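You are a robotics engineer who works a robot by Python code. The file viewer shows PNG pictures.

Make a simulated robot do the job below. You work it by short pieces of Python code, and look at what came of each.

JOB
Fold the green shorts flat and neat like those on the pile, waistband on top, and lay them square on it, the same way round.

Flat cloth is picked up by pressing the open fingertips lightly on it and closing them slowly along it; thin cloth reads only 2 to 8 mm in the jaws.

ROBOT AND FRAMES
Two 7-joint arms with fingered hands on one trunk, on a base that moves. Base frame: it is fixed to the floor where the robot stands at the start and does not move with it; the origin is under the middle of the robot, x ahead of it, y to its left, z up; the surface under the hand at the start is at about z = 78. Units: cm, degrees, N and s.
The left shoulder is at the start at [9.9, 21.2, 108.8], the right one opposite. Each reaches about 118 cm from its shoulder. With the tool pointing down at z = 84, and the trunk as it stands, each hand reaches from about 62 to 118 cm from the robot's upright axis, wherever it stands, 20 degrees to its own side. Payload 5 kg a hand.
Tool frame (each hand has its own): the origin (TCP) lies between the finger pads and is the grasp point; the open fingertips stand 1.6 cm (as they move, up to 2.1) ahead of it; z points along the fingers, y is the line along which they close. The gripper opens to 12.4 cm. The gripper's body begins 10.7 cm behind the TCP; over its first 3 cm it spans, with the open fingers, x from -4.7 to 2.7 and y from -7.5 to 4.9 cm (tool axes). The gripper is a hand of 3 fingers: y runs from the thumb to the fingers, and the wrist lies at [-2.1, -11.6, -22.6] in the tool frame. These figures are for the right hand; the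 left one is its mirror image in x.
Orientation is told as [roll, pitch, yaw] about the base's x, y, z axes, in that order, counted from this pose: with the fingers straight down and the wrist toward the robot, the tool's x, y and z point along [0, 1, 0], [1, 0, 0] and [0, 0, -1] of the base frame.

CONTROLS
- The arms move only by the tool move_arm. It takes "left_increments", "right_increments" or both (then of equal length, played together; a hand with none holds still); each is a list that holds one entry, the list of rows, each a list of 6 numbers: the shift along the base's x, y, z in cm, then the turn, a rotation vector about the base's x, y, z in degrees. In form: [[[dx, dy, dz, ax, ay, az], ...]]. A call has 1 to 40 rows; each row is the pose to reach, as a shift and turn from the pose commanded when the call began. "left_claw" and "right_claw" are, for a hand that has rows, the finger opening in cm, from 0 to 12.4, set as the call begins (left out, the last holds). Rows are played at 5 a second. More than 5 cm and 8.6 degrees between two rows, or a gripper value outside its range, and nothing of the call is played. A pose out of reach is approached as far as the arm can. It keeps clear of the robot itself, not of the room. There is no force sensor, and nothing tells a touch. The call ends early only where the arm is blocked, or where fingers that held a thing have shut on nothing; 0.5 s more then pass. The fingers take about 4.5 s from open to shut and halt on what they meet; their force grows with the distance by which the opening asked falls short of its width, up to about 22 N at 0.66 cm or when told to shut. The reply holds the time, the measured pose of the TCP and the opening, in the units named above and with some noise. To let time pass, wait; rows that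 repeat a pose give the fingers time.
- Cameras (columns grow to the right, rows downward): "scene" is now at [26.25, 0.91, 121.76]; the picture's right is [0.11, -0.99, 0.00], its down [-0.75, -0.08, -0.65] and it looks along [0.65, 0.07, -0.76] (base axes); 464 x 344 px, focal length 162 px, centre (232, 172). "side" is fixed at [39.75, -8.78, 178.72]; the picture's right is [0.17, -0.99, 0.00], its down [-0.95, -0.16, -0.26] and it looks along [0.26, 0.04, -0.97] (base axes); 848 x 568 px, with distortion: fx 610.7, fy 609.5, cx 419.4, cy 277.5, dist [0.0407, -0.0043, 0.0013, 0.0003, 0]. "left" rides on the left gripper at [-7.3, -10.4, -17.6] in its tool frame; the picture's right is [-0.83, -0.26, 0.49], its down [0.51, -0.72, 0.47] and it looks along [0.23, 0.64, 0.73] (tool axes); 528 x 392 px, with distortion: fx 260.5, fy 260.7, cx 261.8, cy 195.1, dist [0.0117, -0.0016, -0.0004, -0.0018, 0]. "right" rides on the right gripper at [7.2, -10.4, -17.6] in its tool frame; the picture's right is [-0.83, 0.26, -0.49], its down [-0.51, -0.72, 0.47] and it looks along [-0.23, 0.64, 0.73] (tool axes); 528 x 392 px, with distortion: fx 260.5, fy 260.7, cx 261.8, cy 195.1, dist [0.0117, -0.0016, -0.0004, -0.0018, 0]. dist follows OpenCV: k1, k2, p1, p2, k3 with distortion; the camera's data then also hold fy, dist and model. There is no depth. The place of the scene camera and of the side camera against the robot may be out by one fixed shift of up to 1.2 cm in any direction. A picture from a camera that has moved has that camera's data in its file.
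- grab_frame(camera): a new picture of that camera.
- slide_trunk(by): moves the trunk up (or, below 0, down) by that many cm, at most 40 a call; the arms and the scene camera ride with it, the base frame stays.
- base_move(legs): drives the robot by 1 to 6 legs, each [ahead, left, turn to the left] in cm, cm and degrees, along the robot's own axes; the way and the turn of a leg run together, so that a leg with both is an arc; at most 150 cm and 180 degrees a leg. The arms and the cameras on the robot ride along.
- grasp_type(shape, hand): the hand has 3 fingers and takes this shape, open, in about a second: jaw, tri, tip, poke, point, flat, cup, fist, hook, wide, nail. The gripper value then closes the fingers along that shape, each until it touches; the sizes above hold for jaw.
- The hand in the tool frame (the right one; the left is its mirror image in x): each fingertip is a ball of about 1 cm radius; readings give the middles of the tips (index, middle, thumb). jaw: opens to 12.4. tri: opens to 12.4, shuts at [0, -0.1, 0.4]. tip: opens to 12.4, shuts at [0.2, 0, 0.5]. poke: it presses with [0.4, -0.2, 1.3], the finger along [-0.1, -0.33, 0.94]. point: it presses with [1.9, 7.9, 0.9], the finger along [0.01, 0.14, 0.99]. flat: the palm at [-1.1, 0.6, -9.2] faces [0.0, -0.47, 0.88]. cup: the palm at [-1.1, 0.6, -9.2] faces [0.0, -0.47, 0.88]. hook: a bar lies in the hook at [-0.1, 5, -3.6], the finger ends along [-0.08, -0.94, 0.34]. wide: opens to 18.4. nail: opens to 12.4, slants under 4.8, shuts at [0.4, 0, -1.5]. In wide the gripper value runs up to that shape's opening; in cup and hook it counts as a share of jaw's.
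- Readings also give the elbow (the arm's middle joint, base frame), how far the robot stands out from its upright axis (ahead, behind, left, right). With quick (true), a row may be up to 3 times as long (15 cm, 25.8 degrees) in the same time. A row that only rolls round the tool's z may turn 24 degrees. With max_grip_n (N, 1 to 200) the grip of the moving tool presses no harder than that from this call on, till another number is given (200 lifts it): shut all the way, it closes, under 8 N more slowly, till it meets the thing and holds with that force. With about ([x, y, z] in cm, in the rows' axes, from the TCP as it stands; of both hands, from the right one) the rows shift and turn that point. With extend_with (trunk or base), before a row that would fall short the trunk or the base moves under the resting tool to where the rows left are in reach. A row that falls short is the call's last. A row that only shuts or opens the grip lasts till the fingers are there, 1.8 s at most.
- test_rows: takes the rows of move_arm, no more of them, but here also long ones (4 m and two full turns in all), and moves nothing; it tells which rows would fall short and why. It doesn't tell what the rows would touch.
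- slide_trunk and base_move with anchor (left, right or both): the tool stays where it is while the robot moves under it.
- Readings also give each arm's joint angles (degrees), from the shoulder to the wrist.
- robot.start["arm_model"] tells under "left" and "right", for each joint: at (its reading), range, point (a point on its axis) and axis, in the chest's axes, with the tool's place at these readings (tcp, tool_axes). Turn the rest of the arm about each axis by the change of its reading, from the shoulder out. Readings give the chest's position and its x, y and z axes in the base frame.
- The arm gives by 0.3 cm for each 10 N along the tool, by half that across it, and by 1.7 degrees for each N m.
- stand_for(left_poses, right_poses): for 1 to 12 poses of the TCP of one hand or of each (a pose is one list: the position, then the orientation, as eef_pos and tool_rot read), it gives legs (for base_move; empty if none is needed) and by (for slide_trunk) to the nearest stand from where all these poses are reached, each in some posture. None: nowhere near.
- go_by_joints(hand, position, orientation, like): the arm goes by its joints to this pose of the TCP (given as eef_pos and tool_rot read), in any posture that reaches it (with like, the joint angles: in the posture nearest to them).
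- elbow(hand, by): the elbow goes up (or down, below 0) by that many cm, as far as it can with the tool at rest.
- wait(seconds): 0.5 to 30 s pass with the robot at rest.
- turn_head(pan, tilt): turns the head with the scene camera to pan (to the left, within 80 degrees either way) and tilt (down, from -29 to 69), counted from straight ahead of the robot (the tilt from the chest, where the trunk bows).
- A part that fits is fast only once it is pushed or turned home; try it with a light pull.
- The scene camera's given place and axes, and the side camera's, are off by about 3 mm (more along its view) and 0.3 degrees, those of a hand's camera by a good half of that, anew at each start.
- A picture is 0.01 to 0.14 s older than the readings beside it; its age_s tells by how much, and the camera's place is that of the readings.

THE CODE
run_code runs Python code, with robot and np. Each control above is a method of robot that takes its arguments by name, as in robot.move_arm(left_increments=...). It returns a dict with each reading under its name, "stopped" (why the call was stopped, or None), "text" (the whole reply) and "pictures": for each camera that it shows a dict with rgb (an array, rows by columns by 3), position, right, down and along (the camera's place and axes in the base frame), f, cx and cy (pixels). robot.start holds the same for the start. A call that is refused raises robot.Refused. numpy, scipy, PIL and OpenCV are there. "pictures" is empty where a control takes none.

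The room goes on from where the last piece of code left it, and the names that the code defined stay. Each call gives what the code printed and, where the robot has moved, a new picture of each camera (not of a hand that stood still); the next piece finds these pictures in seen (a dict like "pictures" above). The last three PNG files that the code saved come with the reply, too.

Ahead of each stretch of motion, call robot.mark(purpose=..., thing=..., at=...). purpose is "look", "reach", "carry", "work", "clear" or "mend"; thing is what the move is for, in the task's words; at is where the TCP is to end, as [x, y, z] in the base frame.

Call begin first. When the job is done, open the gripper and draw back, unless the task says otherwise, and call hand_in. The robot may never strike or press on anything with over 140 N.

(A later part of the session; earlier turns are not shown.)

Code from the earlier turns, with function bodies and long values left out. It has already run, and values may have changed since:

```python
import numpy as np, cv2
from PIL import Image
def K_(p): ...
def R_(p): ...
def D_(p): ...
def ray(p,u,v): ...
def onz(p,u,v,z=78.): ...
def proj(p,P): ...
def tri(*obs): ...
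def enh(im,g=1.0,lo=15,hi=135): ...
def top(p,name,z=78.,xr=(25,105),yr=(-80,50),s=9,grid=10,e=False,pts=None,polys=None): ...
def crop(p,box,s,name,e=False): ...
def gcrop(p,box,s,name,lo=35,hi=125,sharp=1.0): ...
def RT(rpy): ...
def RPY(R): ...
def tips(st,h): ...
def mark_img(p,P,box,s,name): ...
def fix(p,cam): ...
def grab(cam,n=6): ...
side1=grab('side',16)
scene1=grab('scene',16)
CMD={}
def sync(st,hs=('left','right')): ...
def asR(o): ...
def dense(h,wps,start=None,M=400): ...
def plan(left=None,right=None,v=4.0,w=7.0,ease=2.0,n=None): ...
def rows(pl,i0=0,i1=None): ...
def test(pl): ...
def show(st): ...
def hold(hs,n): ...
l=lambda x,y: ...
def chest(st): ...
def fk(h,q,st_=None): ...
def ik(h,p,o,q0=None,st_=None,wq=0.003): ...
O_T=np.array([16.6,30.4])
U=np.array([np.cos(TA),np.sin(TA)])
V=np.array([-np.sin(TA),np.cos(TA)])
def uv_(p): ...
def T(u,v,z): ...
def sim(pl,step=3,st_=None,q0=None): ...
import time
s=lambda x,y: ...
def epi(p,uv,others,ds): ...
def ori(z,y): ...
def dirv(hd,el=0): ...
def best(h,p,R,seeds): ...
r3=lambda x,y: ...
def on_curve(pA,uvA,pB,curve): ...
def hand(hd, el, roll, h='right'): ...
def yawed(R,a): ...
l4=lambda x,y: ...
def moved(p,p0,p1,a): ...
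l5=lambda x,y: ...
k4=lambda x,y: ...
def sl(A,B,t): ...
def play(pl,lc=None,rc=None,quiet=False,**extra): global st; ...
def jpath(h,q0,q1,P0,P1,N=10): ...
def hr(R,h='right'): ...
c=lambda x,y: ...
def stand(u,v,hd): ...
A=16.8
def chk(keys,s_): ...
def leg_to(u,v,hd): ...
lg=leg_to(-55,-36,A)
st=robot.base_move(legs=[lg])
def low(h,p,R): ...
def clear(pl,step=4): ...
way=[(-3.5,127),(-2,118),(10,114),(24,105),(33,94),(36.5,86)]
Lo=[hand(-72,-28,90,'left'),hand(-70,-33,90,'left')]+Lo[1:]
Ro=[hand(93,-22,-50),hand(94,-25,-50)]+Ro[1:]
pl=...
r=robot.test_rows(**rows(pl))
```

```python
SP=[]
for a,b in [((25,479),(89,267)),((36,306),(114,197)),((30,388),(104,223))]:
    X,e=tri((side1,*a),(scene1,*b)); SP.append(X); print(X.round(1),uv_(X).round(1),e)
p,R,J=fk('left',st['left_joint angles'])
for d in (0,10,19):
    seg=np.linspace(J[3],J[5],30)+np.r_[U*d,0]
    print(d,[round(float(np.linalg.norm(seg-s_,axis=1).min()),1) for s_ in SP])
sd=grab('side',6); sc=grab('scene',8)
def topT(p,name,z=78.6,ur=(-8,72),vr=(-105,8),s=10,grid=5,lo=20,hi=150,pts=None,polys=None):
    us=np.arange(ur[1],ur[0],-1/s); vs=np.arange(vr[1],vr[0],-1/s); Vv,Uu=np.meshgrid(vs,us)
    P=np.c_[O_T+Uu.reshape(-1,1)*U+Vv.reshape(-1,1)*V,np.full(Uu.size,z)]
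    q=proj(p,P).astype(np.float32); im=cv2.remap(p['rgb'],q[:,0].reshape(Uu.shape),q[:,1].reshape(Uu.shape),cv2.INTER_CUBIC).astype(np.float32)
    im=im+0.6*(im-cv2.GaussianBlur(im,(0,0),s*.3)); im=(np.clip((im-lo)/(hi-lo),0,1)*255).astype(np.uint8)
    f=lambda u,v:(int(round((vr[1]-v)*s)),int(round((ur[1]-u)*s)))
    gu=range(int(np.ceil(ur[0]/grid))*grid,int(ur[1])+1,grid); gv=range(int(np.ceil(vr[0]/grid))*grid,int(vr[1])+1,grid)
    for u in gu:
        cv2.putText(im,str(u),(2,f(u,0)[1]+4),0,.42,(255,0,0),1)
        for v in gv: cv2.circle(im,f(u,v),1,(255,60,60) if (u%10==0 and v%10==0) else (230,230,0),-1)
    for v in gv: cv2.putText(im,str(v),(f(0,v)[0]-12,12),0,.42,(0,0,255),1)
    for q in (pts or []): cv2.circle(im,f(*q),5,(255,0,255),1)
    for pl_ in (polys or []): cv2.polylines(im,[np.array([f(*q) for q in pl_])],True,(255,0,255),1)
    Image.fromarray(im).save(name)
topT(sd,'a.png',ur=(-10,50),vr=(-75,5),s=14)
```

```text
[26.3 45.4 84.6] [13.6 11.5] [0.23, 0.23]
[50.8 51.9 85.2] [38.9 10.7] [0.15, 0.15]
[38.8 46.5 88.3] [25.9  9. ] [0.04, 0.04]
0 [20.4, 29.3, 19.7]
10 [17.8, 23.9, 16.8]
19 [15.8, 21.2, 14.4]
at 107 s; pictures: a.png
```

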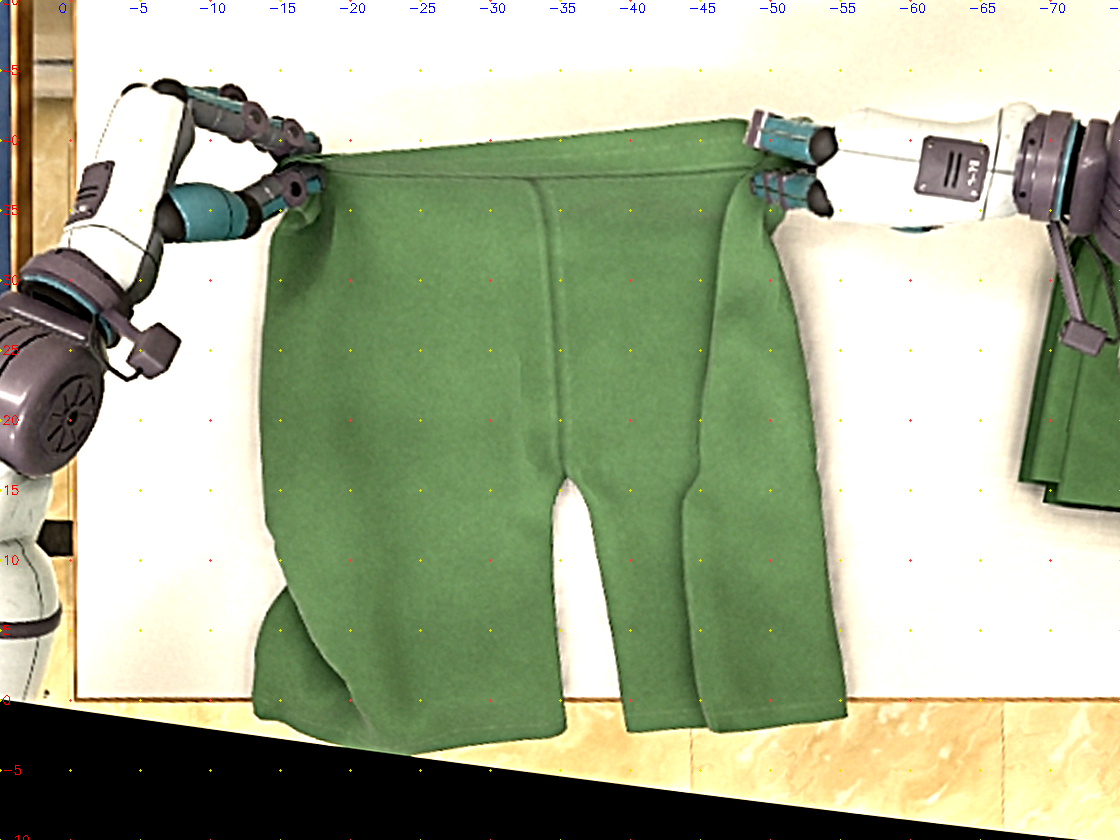

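```python
robot.mark(purpose='work',thing='green shorts',at=list(map(float,T(53.5,-18,86))))
st=robot.base_move(legs=[[17,0,0]]); sync(st); show(st)
print(st['robot x, y, heading'],uv_(st['robot x, y, heading'][:2]),uv_(st['left_eef_pos']),uv_(st['right_eef_pos']))
time.sleep(1.5)
sd=grab('side',6); sc=grab('scene',8)
topT(sd,'a.png',ur=(5,68),vr=(-75,5),s=14)
gcrop(sc,(150,110,330,230),6,'b.png',15,135,0.5)
```

```text
t 109.2 stopped: None
left [73.15, 28.24, 86.0] [-39.0, -9.3, 28.1] gap 0.0 q [59.7, 32.9, -35.7, 80.0, 47.8, -37.7, 43.4] elb [9.1, 37.72, 97.5]
right [82.16, -1.96, 86.05] [-19.5, -35.9, 109.6] gap 0.0 q [104.8, 26.1, -130.5, 43.0, -149.4, -62.5, -137.2] elb [49.62, -39.1, 120.28]
[-9.21, -15.38, 16.9] [-37.9402919  -36.36617592] [ 53.5121089  -18.41255823] [ 53.40879731 -49.92778355]
at 109 s; pictures: scene, right, left, side, a.png, b.png
```

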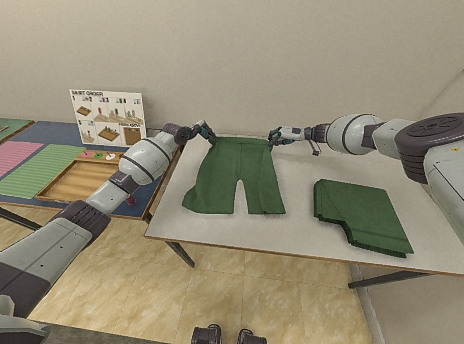

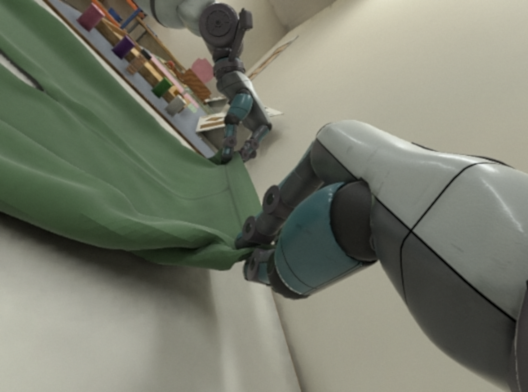

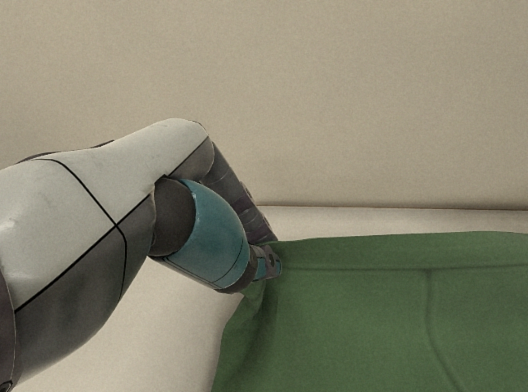

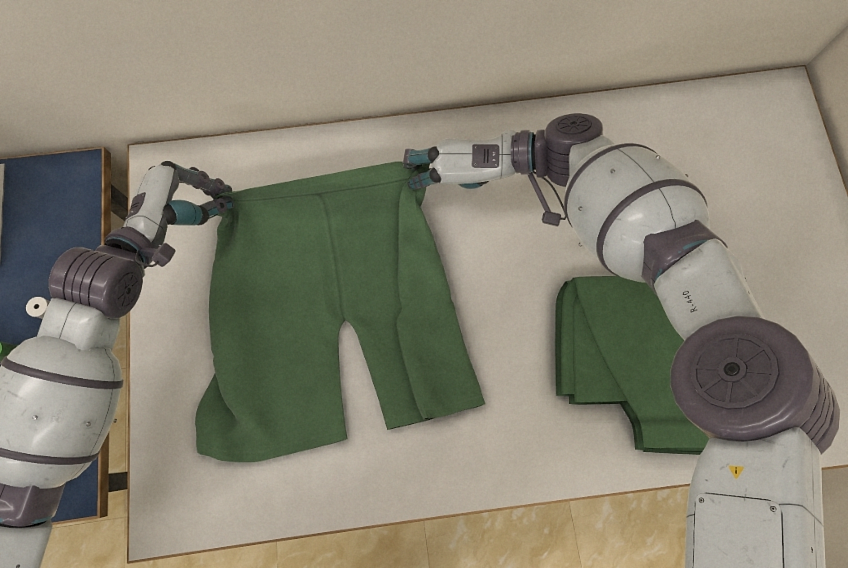

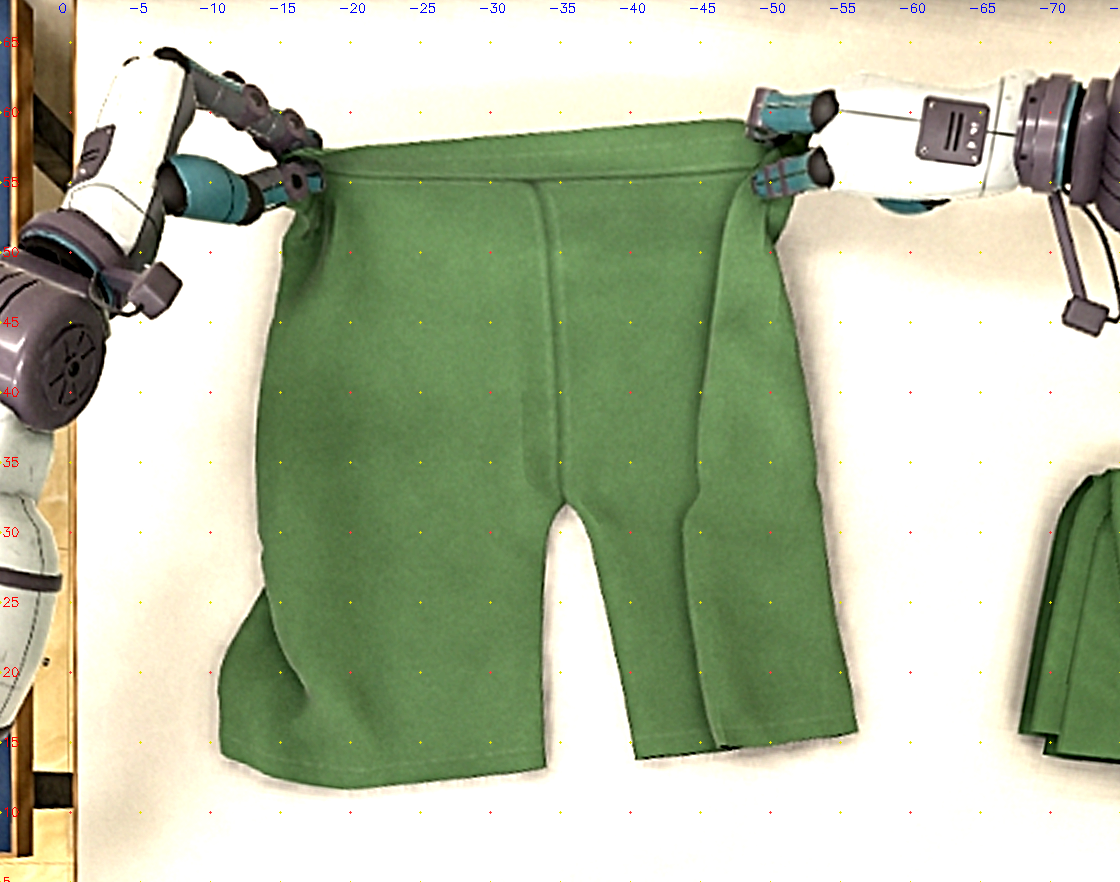

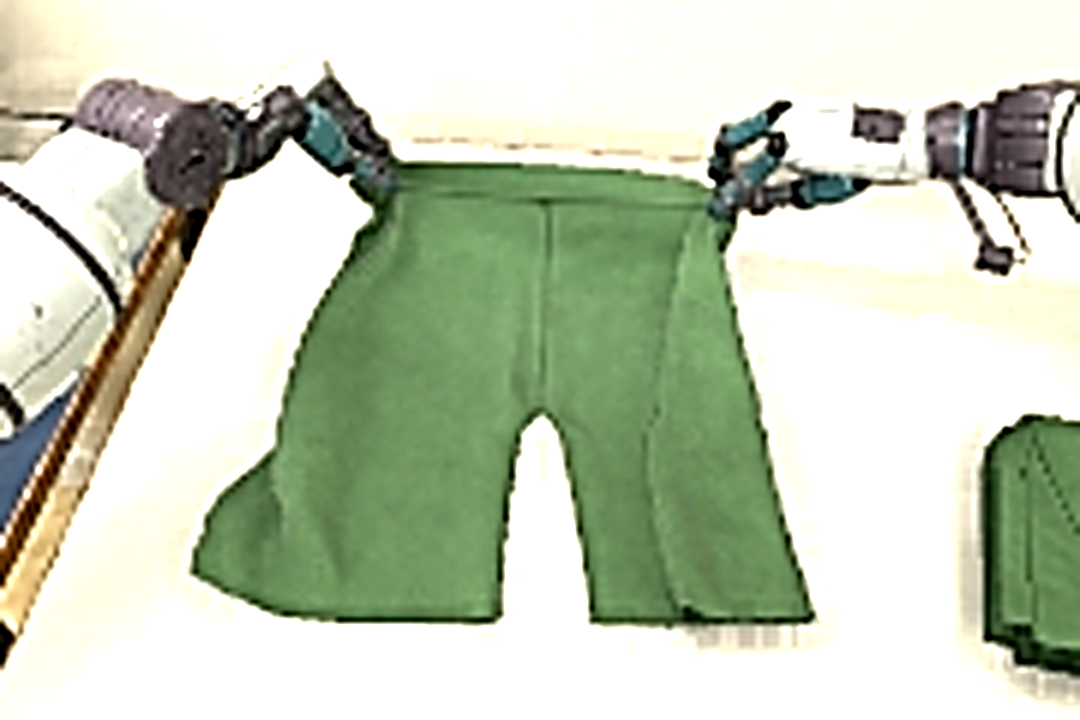

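```python
Rl,Rr=CMD['left'][1],CMD['right'][1]
robot.mark(purpose='work',thing='green shorts',at=list(map(float,T(54.8,-18,81.8))))
play(plan(left=[(T(54.8,-18,81.8),Rl)],right=[(T(54.5,-50.1,83),Rr)],v=2),quiet=True)
Rp=RT([0,0,A-90])
pl=plan(left=[(T(55,-16.5,83.5),Rl),(T(53,-14.5,89),hand(-55,-55,60,'left')),(T(32,-12,93),hand(-65,-75,25,'left')),(T(17,-12,88),Rp)],v=4,w=7)
pl['left']=[CMD['left']]*1+pl['left']
sim(pl,5); r=robot.test_rows(**rows(pl)); print(r['text'])
robot.mark(purpose='clear',thing='green shorts',at=list(map(float,CMD['left'][0])))
play(hold(['left'],1),lc=3.0,quiet=True)
robot.mark(purpose='reach',thing='left hem of the green shorts',at=list(map(float,T(17,-12,88))))
pl['left']=pl['left'][1:]
play(pl,lc=6)
L8=grab('left',8); sd=grab('side',6); sc=grab('scene',8)
topT(sd,'a.png',ur=(5,68),vr=(-75,5),s=14)
gcrop(L8,(200,60,528,392),3.3,'b.png',10,125,0.6)
```

```text
["left joints allow a turn about the tool's z of: [10.0, -140.0]", "right joints allow a turn about the tool's z of: [70.0, -10.0]"]
left 0 [74. 29. 82.] [-39.  -9.  28.] q [ 60.  31. -37.  74.  51. -33.  38.] err 0.0 0.0 elb [10. 36. 97.] wr [54. 36. 96.]
left 5 [71. 32. 89.] [-29. -17.   6.] q [ 63.  37. -33.  77.  75. -42.   1.] err 0.0 0.0 elb [  9.  40. 100.] wr [ 53.  43. 104.]
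left 10 [56. 29. 93.] [-12. -16. -28.] q [ 57.  49. -32.  95.  89. -56. -25.] err 0.0 0.0 elb [  0.  46. 103.] wr [ 44.  43. 110.]
left 15 [42. 26. 91.] [ -1.  -5. -61.] q [ 54.  58. -36. 109.  95. -68. -46.] err 0.0 0.0 elb [ -6.  49. 107.] wr [ 37.  39. 112.]
left 18 [36. 24. 88.] [  0.   0. -73.] q [ 54.  61. -41. 114.  94. -71. -54.] err 0.0 0.0 elb [ -7.  50. 109.] wr [ 35.  36. 111.]
every row is in reach
left fingertips at the last pose, as now bent (base frame): [[36.2, 23.2, 87.5], [37.9, 24.1, 87.5], [36.1, 25.0, 87.5]]
["left joints allow a turn about the tool's z of: [10.0, -140.0]"]
["left joints allow a turn about the tool's z of: [150.0, -130.0]"]
t 116.1 stopped: None
left [36.33, 23.83, 87.92] [-0.1, -0.1, -73.1] gap 5.84 q [56.3, 62.1, -43.9, 113.7, 95.5, -69.5, -53.8] elb [-6.69, 50.41, 109.61]
right [83.25, -1.82, 83.08] [-19.5, -35.9, 109.6] gap 0.0 q [100.1, 22.2, -129.9, 32.8, -149.2, -66.9, -136.2] elb [48.99, -35.97, 116.41]
at 116 s; pictures: scene, right, left, side, a.png, b.png
```

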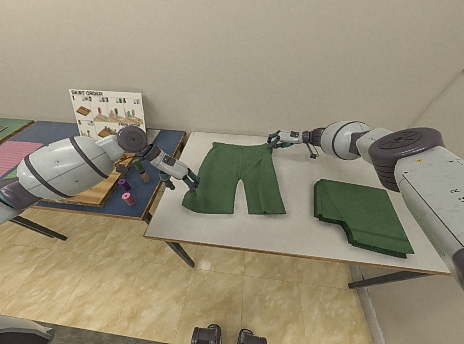

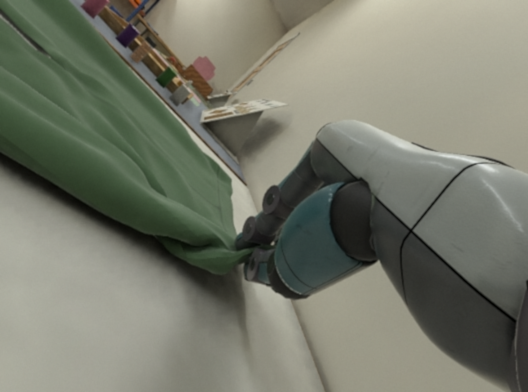

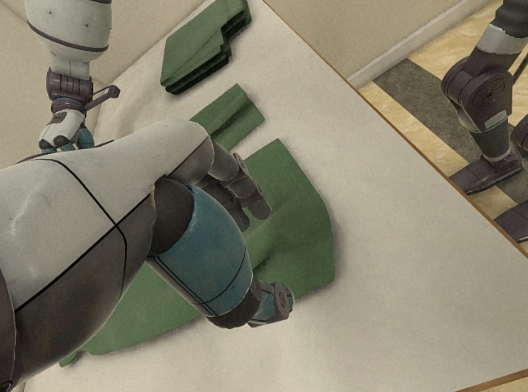

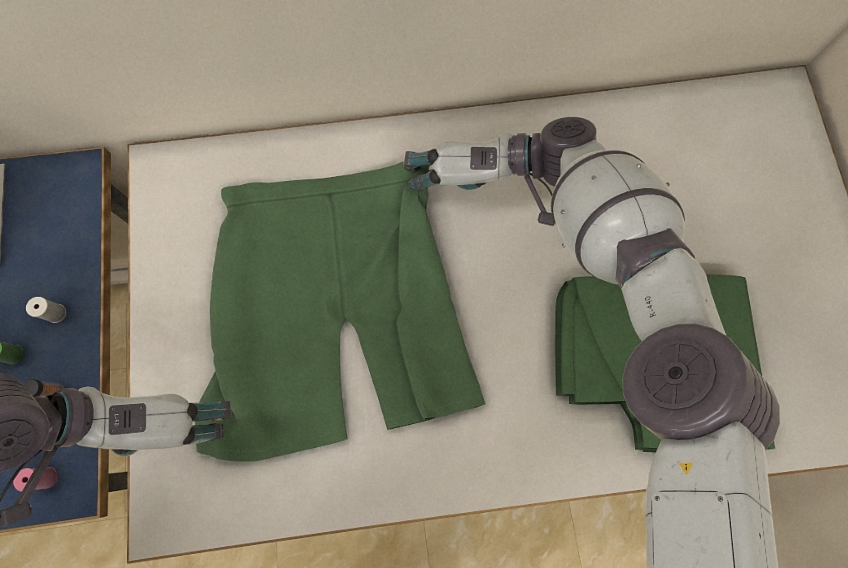

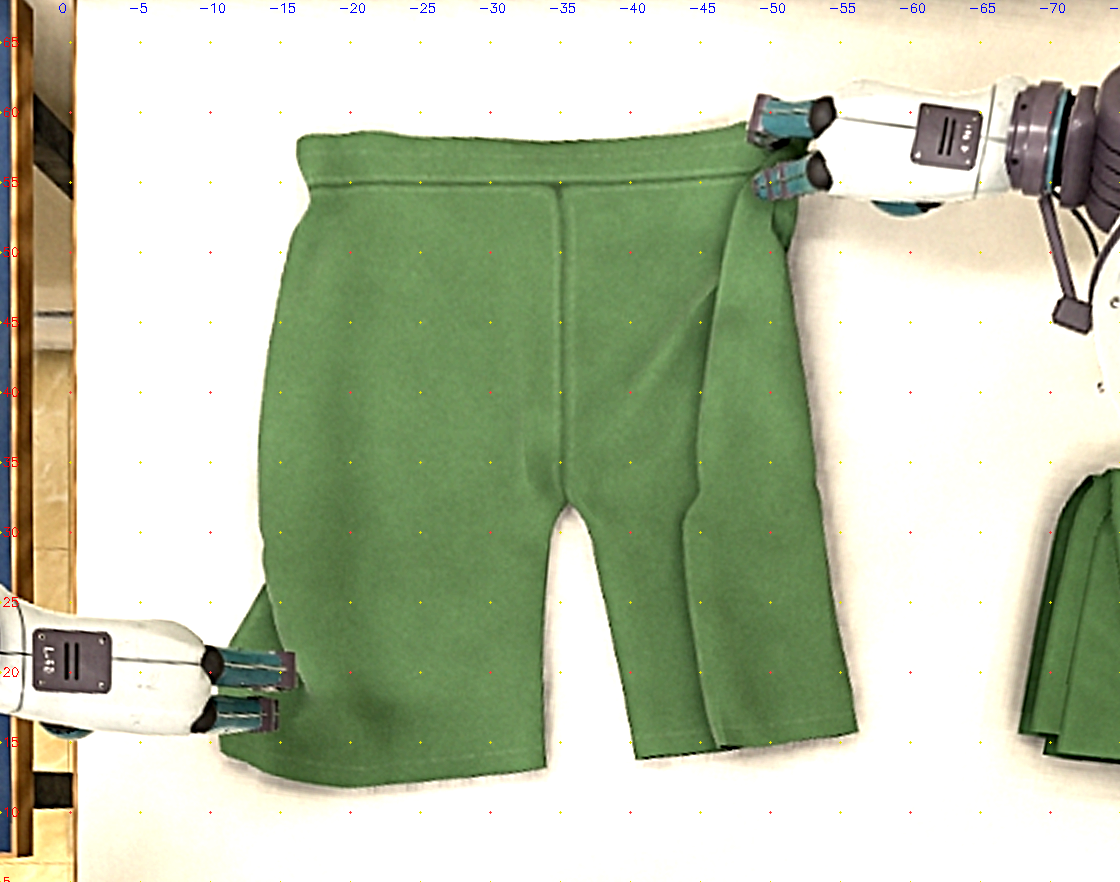

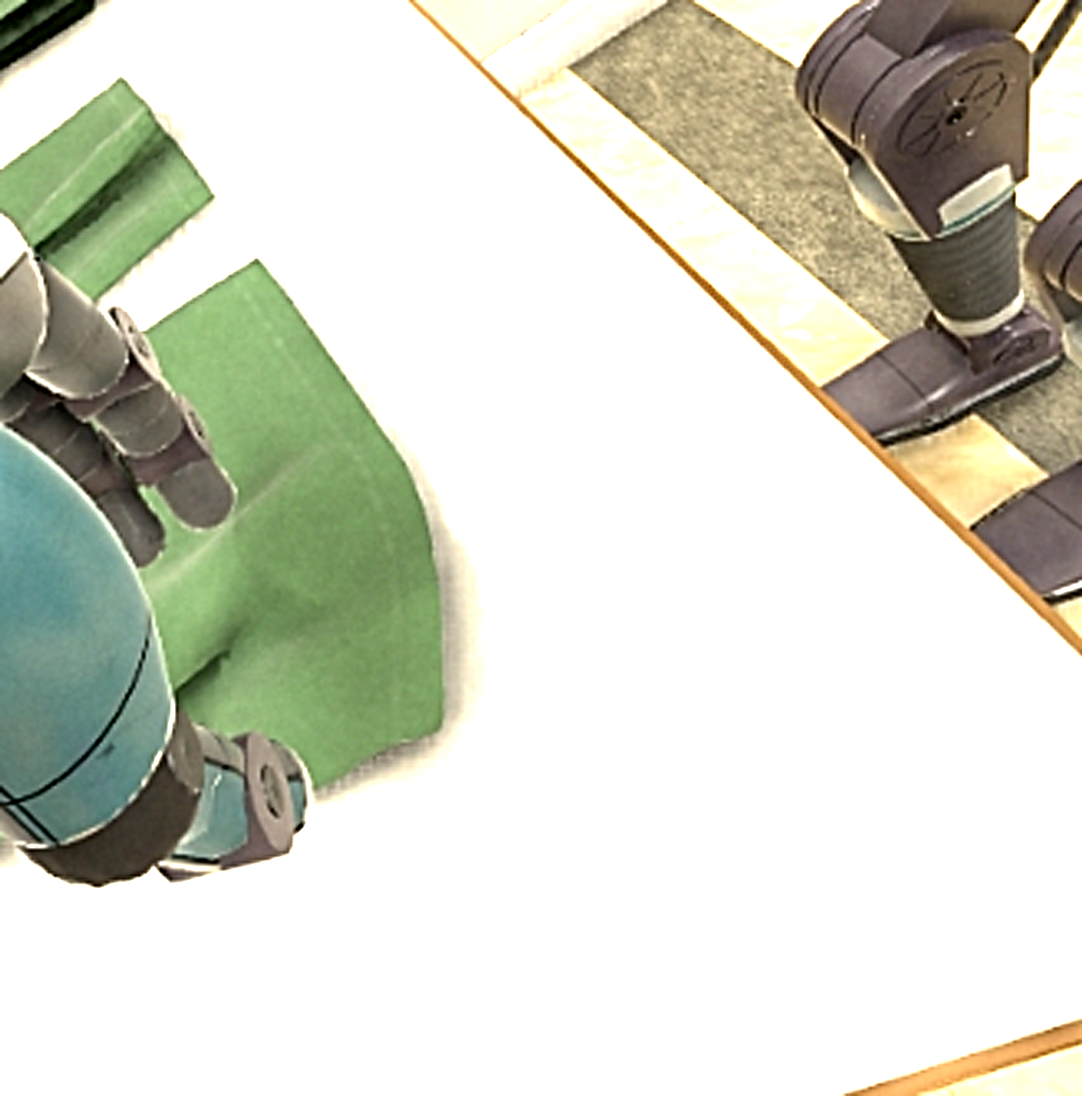

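```python
l=lambda x,y:(200+x/3.3-.5,60+y/3.3-.5)
def sUV(p,u,v,z=78.6): return proj(p,T(u,v,z))[0]
tv=lambda x,y,ur1=68,vr1=5,s=14:(ur1-y/s,vr1-x/s)
for k,a,b in [('Lin',l(258,260),tv(546,767)),('Rin',l(214,197),tv(636,759)),('Rfold',l(122,78),tv(858,732)),('Lout',l(440,729),tv(221,752)),('flap',l(170,135),tv(722,748))]:
    X,e=tri((L8,*a),(sd,*sUV(sd,*b))); print(k,uv_(X).round(1),X[2].round(2),e)
print('edge',[uv_(onz(L8,*l(*q),78.)).round(1) for q in [(412,0),(820,392),(1080,648),(850,1092),(1080,1020)]])
print('edge side',[uv_(onz(sd,*q,78.)).round(1) for q in [(128,561),(425,518),(128.5,145),(128,400)]])
gcrop(L8,(180,70,300,190),8,'a.png',10,125,0.6)
```

```text
Lin [ 13. -34.] 78.3 [0.21, 0.21]
Rin [ 13.6 -40.4] 78.18 [0.21, 0.21]
Rfold [ 15.5 -56.3] 78.64 [0.23, 0.23]
Lout [ 14.4 -10.5] 77.9 [0.09, 0.09]
flap [ 14.3 -46.6] 79.02 [0.3, 0.3]
edge [array([ -0.7, -45.1]), array([ -0.5, -14.6]), array([-0.3, -5.8]), array([9.6, 0.3]), array([4.9, 0.3])]
edge side [array([ 0.1, -0.2]), array([  0.1, -44.6]), array([68.9, -0.2]), array([23.7,  0. ])]
at 116 s; pictures: a.png
```

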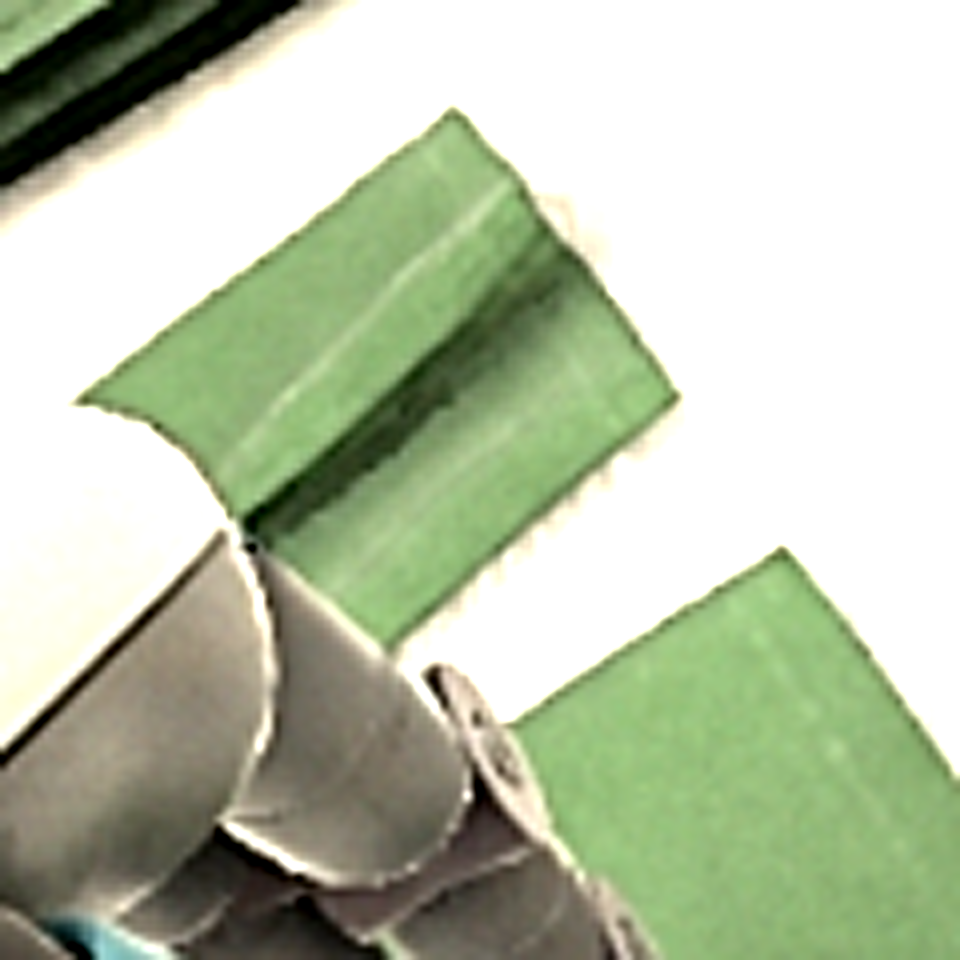

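```python
Rp=yawed(RT([0,2,0]),A-90)
robot.mark(purpose='reach',thing='left hem of the green shorts',at=list(map(float,T(17,-11.8,79.4))))
play(plan(left=[(T(17,-11.8,81.5),Rp),(T(17,-11.8,79.4),Rp)],v=2.2),lc=5)
print(st['left_fingertips'],tips(st,'left').round(2))
L9=grab('left',4)
play(hold(['left'],3),lc=0)
print(st['left_fingertips'],tips(st,'left').round(2))
L10=grab('left',4)
a=np.hstack([L9['rgb'][140:392,160:400],L10['rgb'][140:392,160:400]]); gcrop({'rgb':a},(0,0,480,252),3,'a.png',10,135,0.5)
```

```text
["left joints allow a turn about the tool's z of: [150.0, -200.0]"]
t 117.8 stopped: None
left [36.41, 23.96, 79.75] [0.1, 1.5, -73.1] gap 5.04 q [52.9, 59.3, -47.7, 108.9, 90.4, -65.4, -57.9] elb [-6.6, 49.1, 106.8]
right [83.2, -1.85, 83.08] [-19.5, -35.9, 109.6] gap 0.0 q [99.8, 22.0, -129.9, 32.5, -149.2, -67.1, -136.2] elb [48.9, -35.91, 116.4]
[[-0.79, 3.45, 0.39], [1.47, 3.25, 0.39], [0.02, -3.56, 0.29]] [[36.65 20.44 79.27]
 [38.76 21.29 79.28]
 [35.39 27.38 79.55]]
["left joints allow a turn about the tool's z of: [150.0, -200.0]"]
t 120.9 stopped: None
left [36.32, 23.93, 79.78] [0.0, 1.8, -73.0] gap 0.0 q [53.0, 59.4, -47.8, 109.1, 90.1, -65.5, -57.5] elb [-6.61, 49.1, 106.91]
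right [83.22, -1.85, 83.12] [-19.5, -35.9, 109.6] gap 0.0 q [99.9, 22.1, -129.9, 32.6, -149.2, -67.0, -136.2] elb [49.0, -35.89, 116.41]
[[-0.88, 0.76, 0.47], [1.54, 0.64, 0.55], [0.14, -1.23, 0.37]] [[35.7  22.96 79.29]
 [37.97 23.79 79.21]
 [36.09 25.16 79.45]]
at 121 s; pictures: scene, left, side, a.png
```

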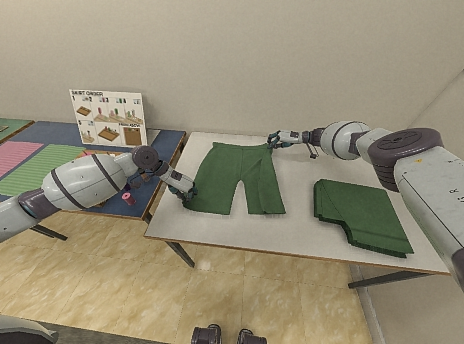

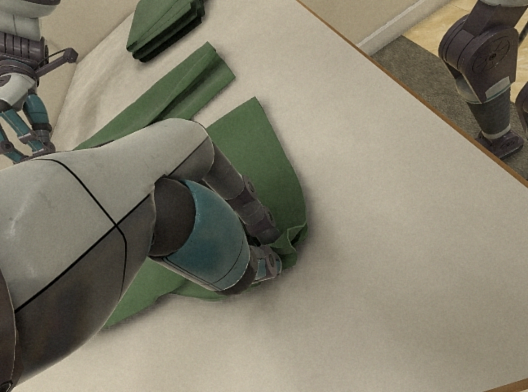

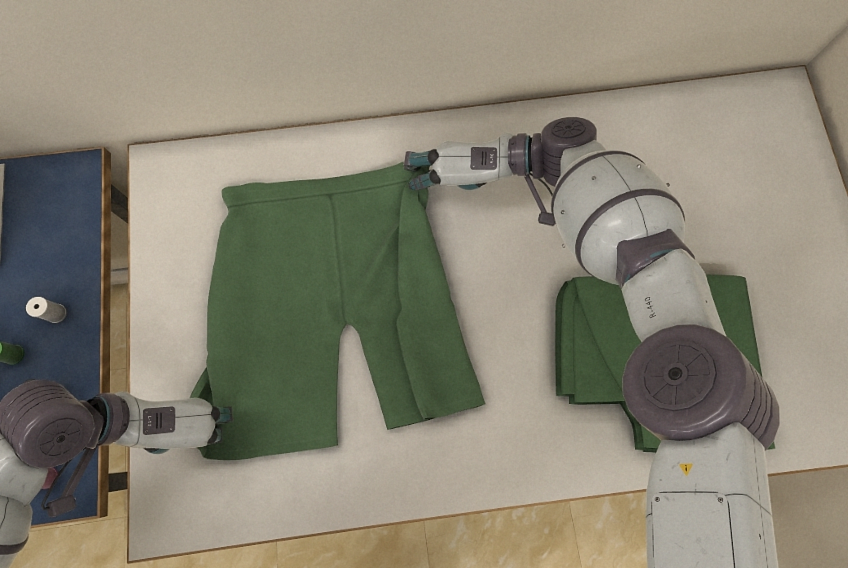

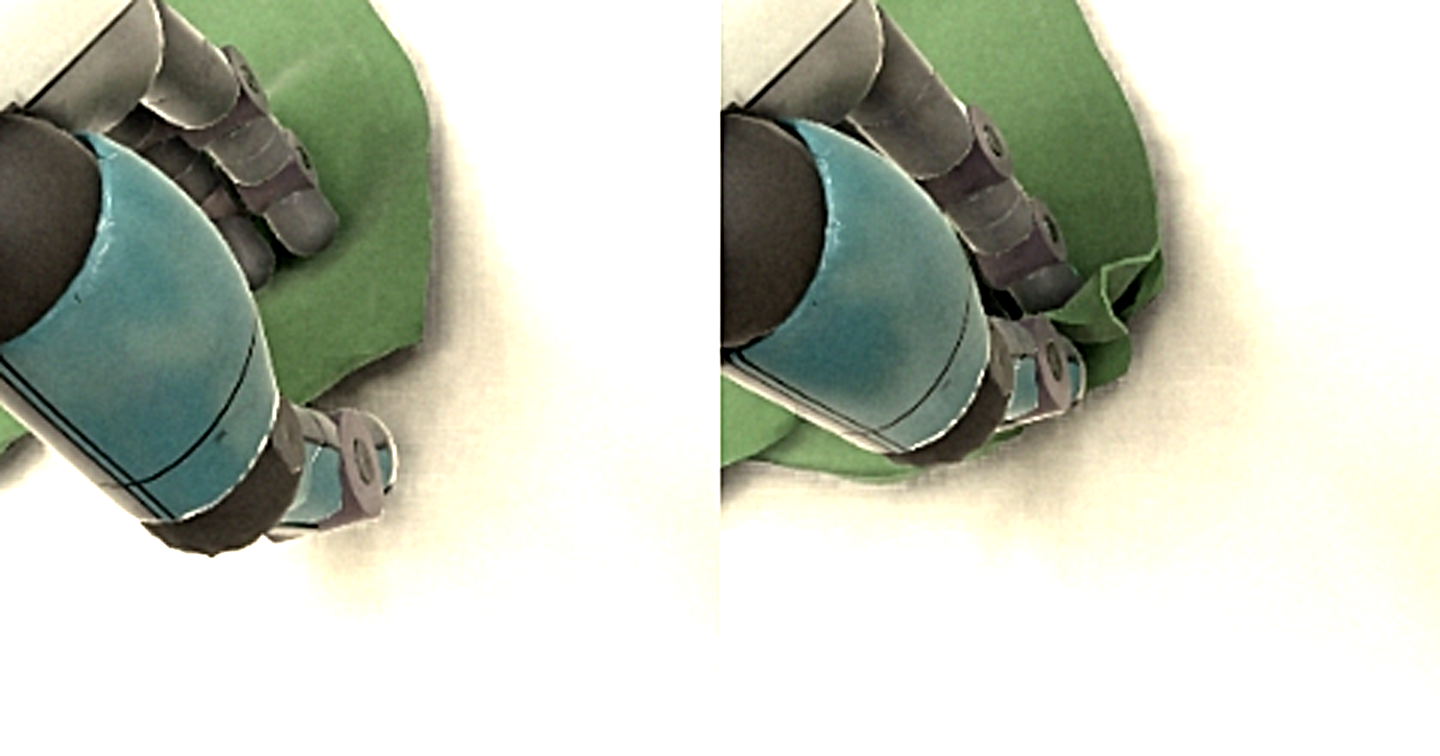

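```python
robot.mark(purpose='work',thing='left leg of the green shorts',at=list(map(float,T(19,-12,93))))
play(plan(left=[(T(17.3,-10.8,85),Rp),(T(19,-12.5,93),Rp)],v=3))
sd=grab('side',4); sc=grab('scene',6); L9=grab('left',4)
topT(sd,'a.png',ur=(5,68),vr=(-75,5),s=14)
gcrop(sc,(150,110,330,230),6,'b.png',15,135,0.5)
```

```text
["left joints allow a turn about the tool's z of: [150.0, -130.0]"]
t 122.7 stopped: None
left [38.46, 23.95, 93.0] [-0.1, 2.0, -73.1] gap 0.0 q [62.1, 59.8, -43.1, 113.5, 95.2, -75.8, -49.3] elb [-3.69, 50.3, 110.09]
right [83.26, -1.81, 83.08] [-19.5, -35.9, 109.6] gap 0.0 q [100.0, 22.1, -129.9, 32.7, -149.2, -67.0, -136.2] elb [49.0, -35.89, 116.41]
at 123 s; pictures: scene, left, side, a.png, b.png
```

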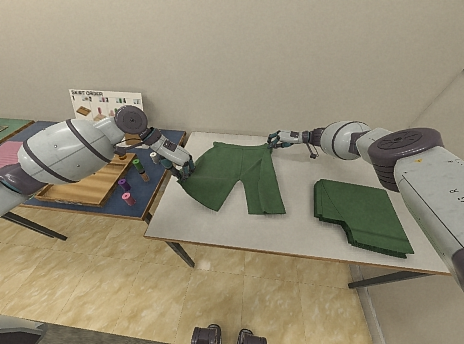

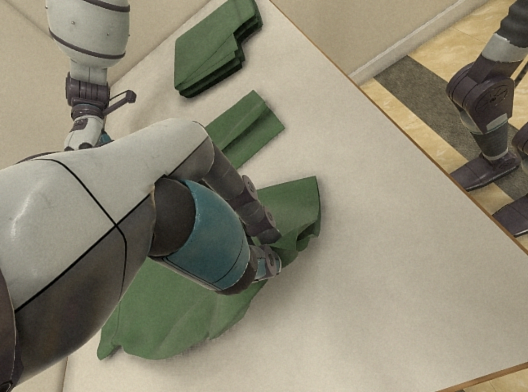

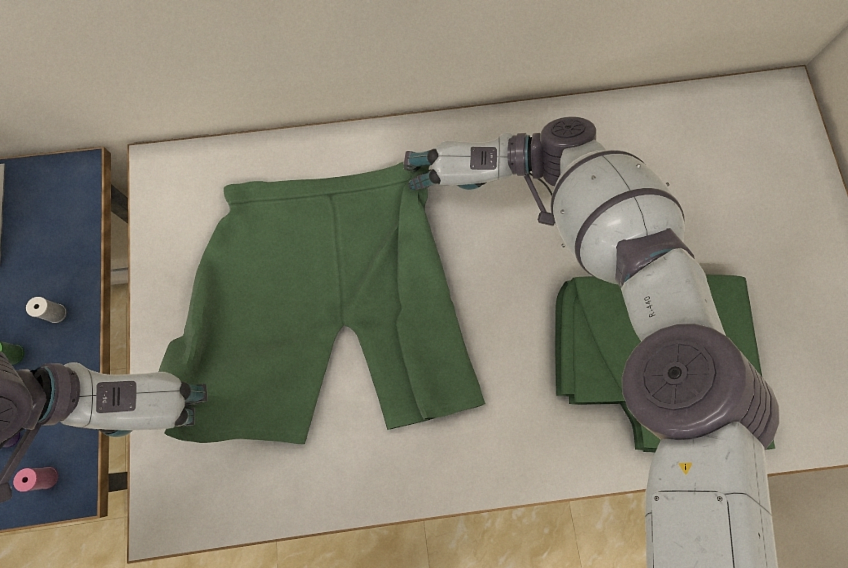

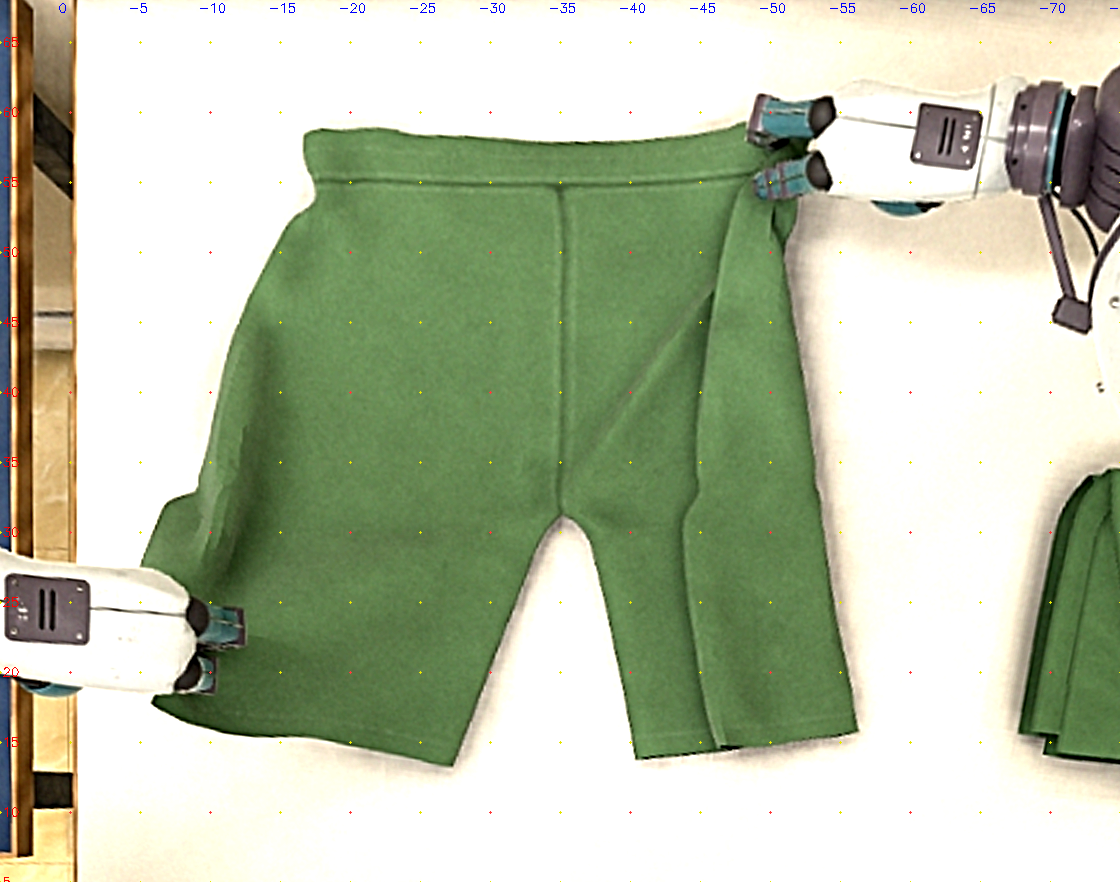

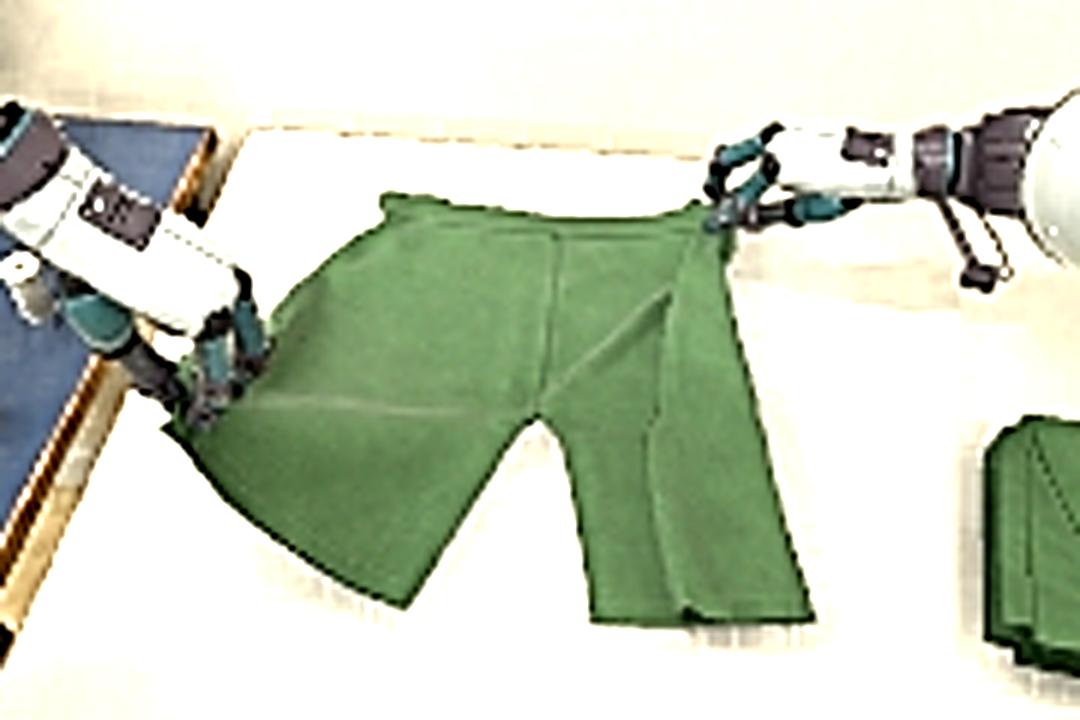

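```python
robot.mark(purpose='work',thing='left leg of the green shorts',at=list(map(float,T(15.8,-8.5,80.3))))
play(plan(left=[(T(17,-14,89),Rp),(T(15.6,-11,83),Rp),(T(15.8,-8.6,80.4),Rp)],v=2.5))
sd=grab('side',4); sc=grab('scene',6); L9=grab('left',4)
topT(sd,'a.png',ur=(5,68),vr=(-75,5),s=14)
gcrop(sc,(150,110,330,230),6,'b.png',15,135,0.5)
```

```text
["left joints allow a turn about the tool's z of: [150.0, -140.0]"]
t 125.3 stopped: None
left [34.24, 26.74, 80.4] [0.0, 1.9, -73.0] gap 0.0 q [50.6, 63.0, -45.6, 109.8, 92.9, -65.3, -60.5] elb [-9.09, 50.1, 108.7]
right [83.25, -1.83, 83.07] [-19.5, -35.9, 109.6] gap 0.0 q [99.8, 22.0, -129.9, 32.5, -149.2, -67.1, -136.2] elb [48.89, -35.9, 116.4]
at 125 s; pictures: scene, left, side, a.png, b.png
```

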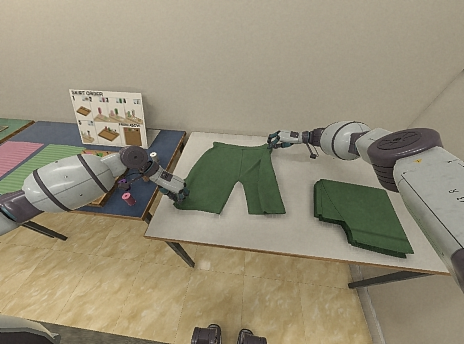

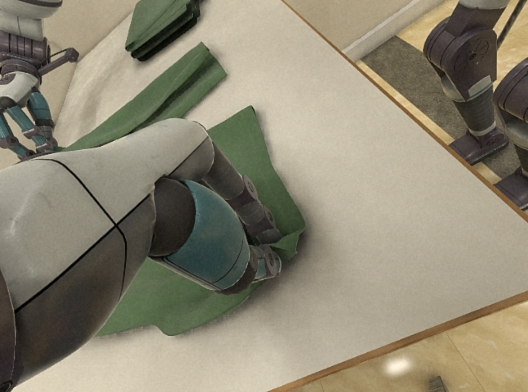

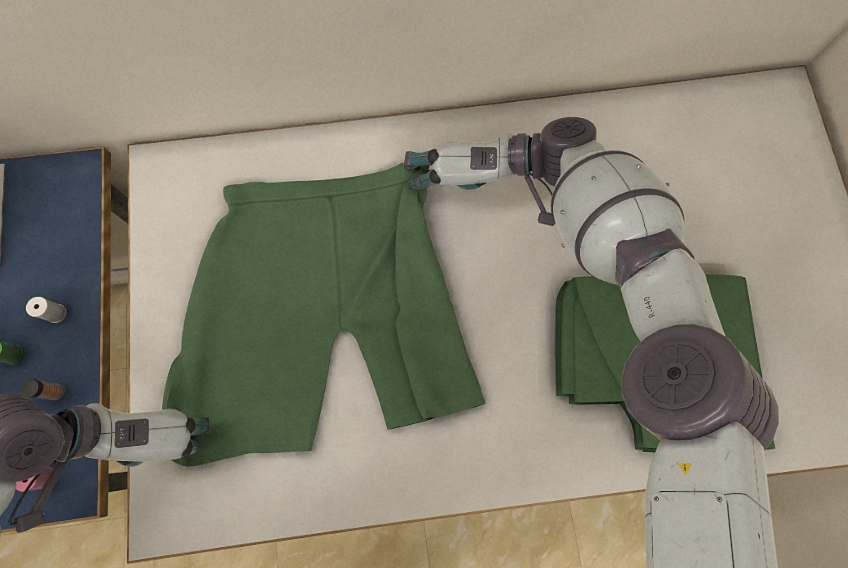

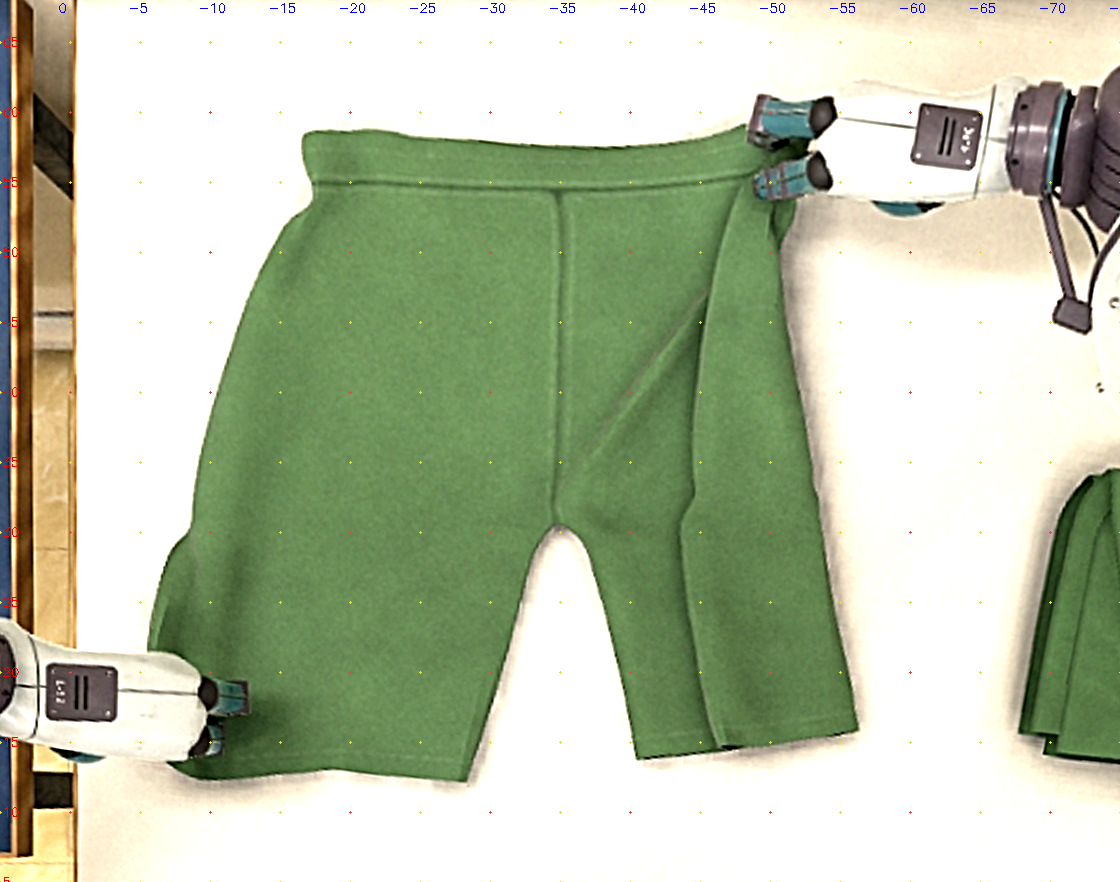

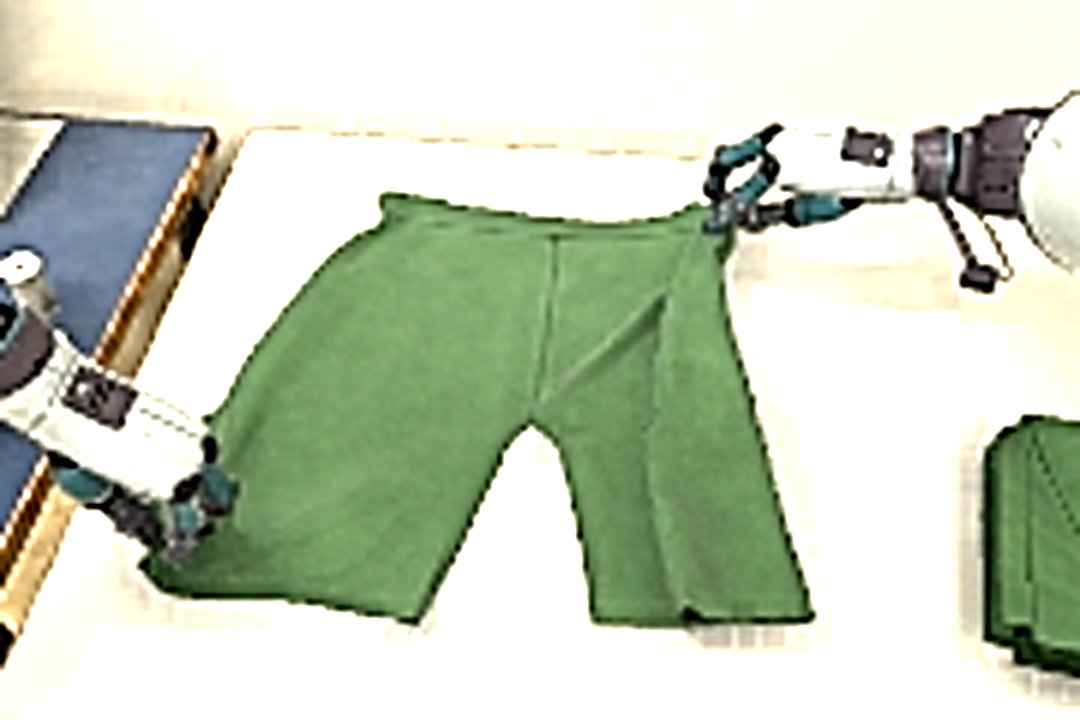

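```python
robot.mark(purpose='clear',thing='left leg of the green shorts',at=list(map(float,T(15.8,-8.6,84))))
play({'left':[(T(15.8,-8.6,80.5),Rp),(T(15.8,-8.6,80.8),Rp),(T(15.8,-8.6,81.2),Rp),(T(15.8,-8.6,81.8),Rp)]},lc=5,quiet=True)
robot.mark(purpose='reach',thing='right hem of the green shorts',at=list(map(float,T(17,-46,87))))
Rq=RT([0,0,A-85])
pl=plan(left=[(T(16,-11,87),Rp),(T(16,-28,90),Rp),(T(16.5,-45,87),Rq)],v=4)
play(pl)
sd=grab('side',6); sc=grab('scene',6); L9=grab('left',10)
topT(sd,'a.png',ur=(5,68),vr=(-75,5),s=14)
gcrop(L9,(200,110,400,330),5,'b.png',10,125,0.6)
```

```text
["left joints allow a turn about the tool's z of: [150.0, -140.0]"]
["left joints allow a turn about the tool's z of: [180.0, -100.0]"]
t 129.5 stopped: None
left [45.42, -7.86, 86.98] [-0.4, 0.2, -68.3] gap 4.88 q [65.7, 28.5, -58.9, 113.6, 64.6, -72.7, -17.4] elb [14.01, 34.8, 98.09]
right [83.26, -1.81, 83.05] [-19.5, -35.9, 109.6] gap 0.0 q [99.9, 22.0, -129.9, 32.5, -149.2, -67.1, -136.2] elb [48.99, -35.88, 116.4]
at 129 s; pictures: scene, left, side, a.png, b.png
```

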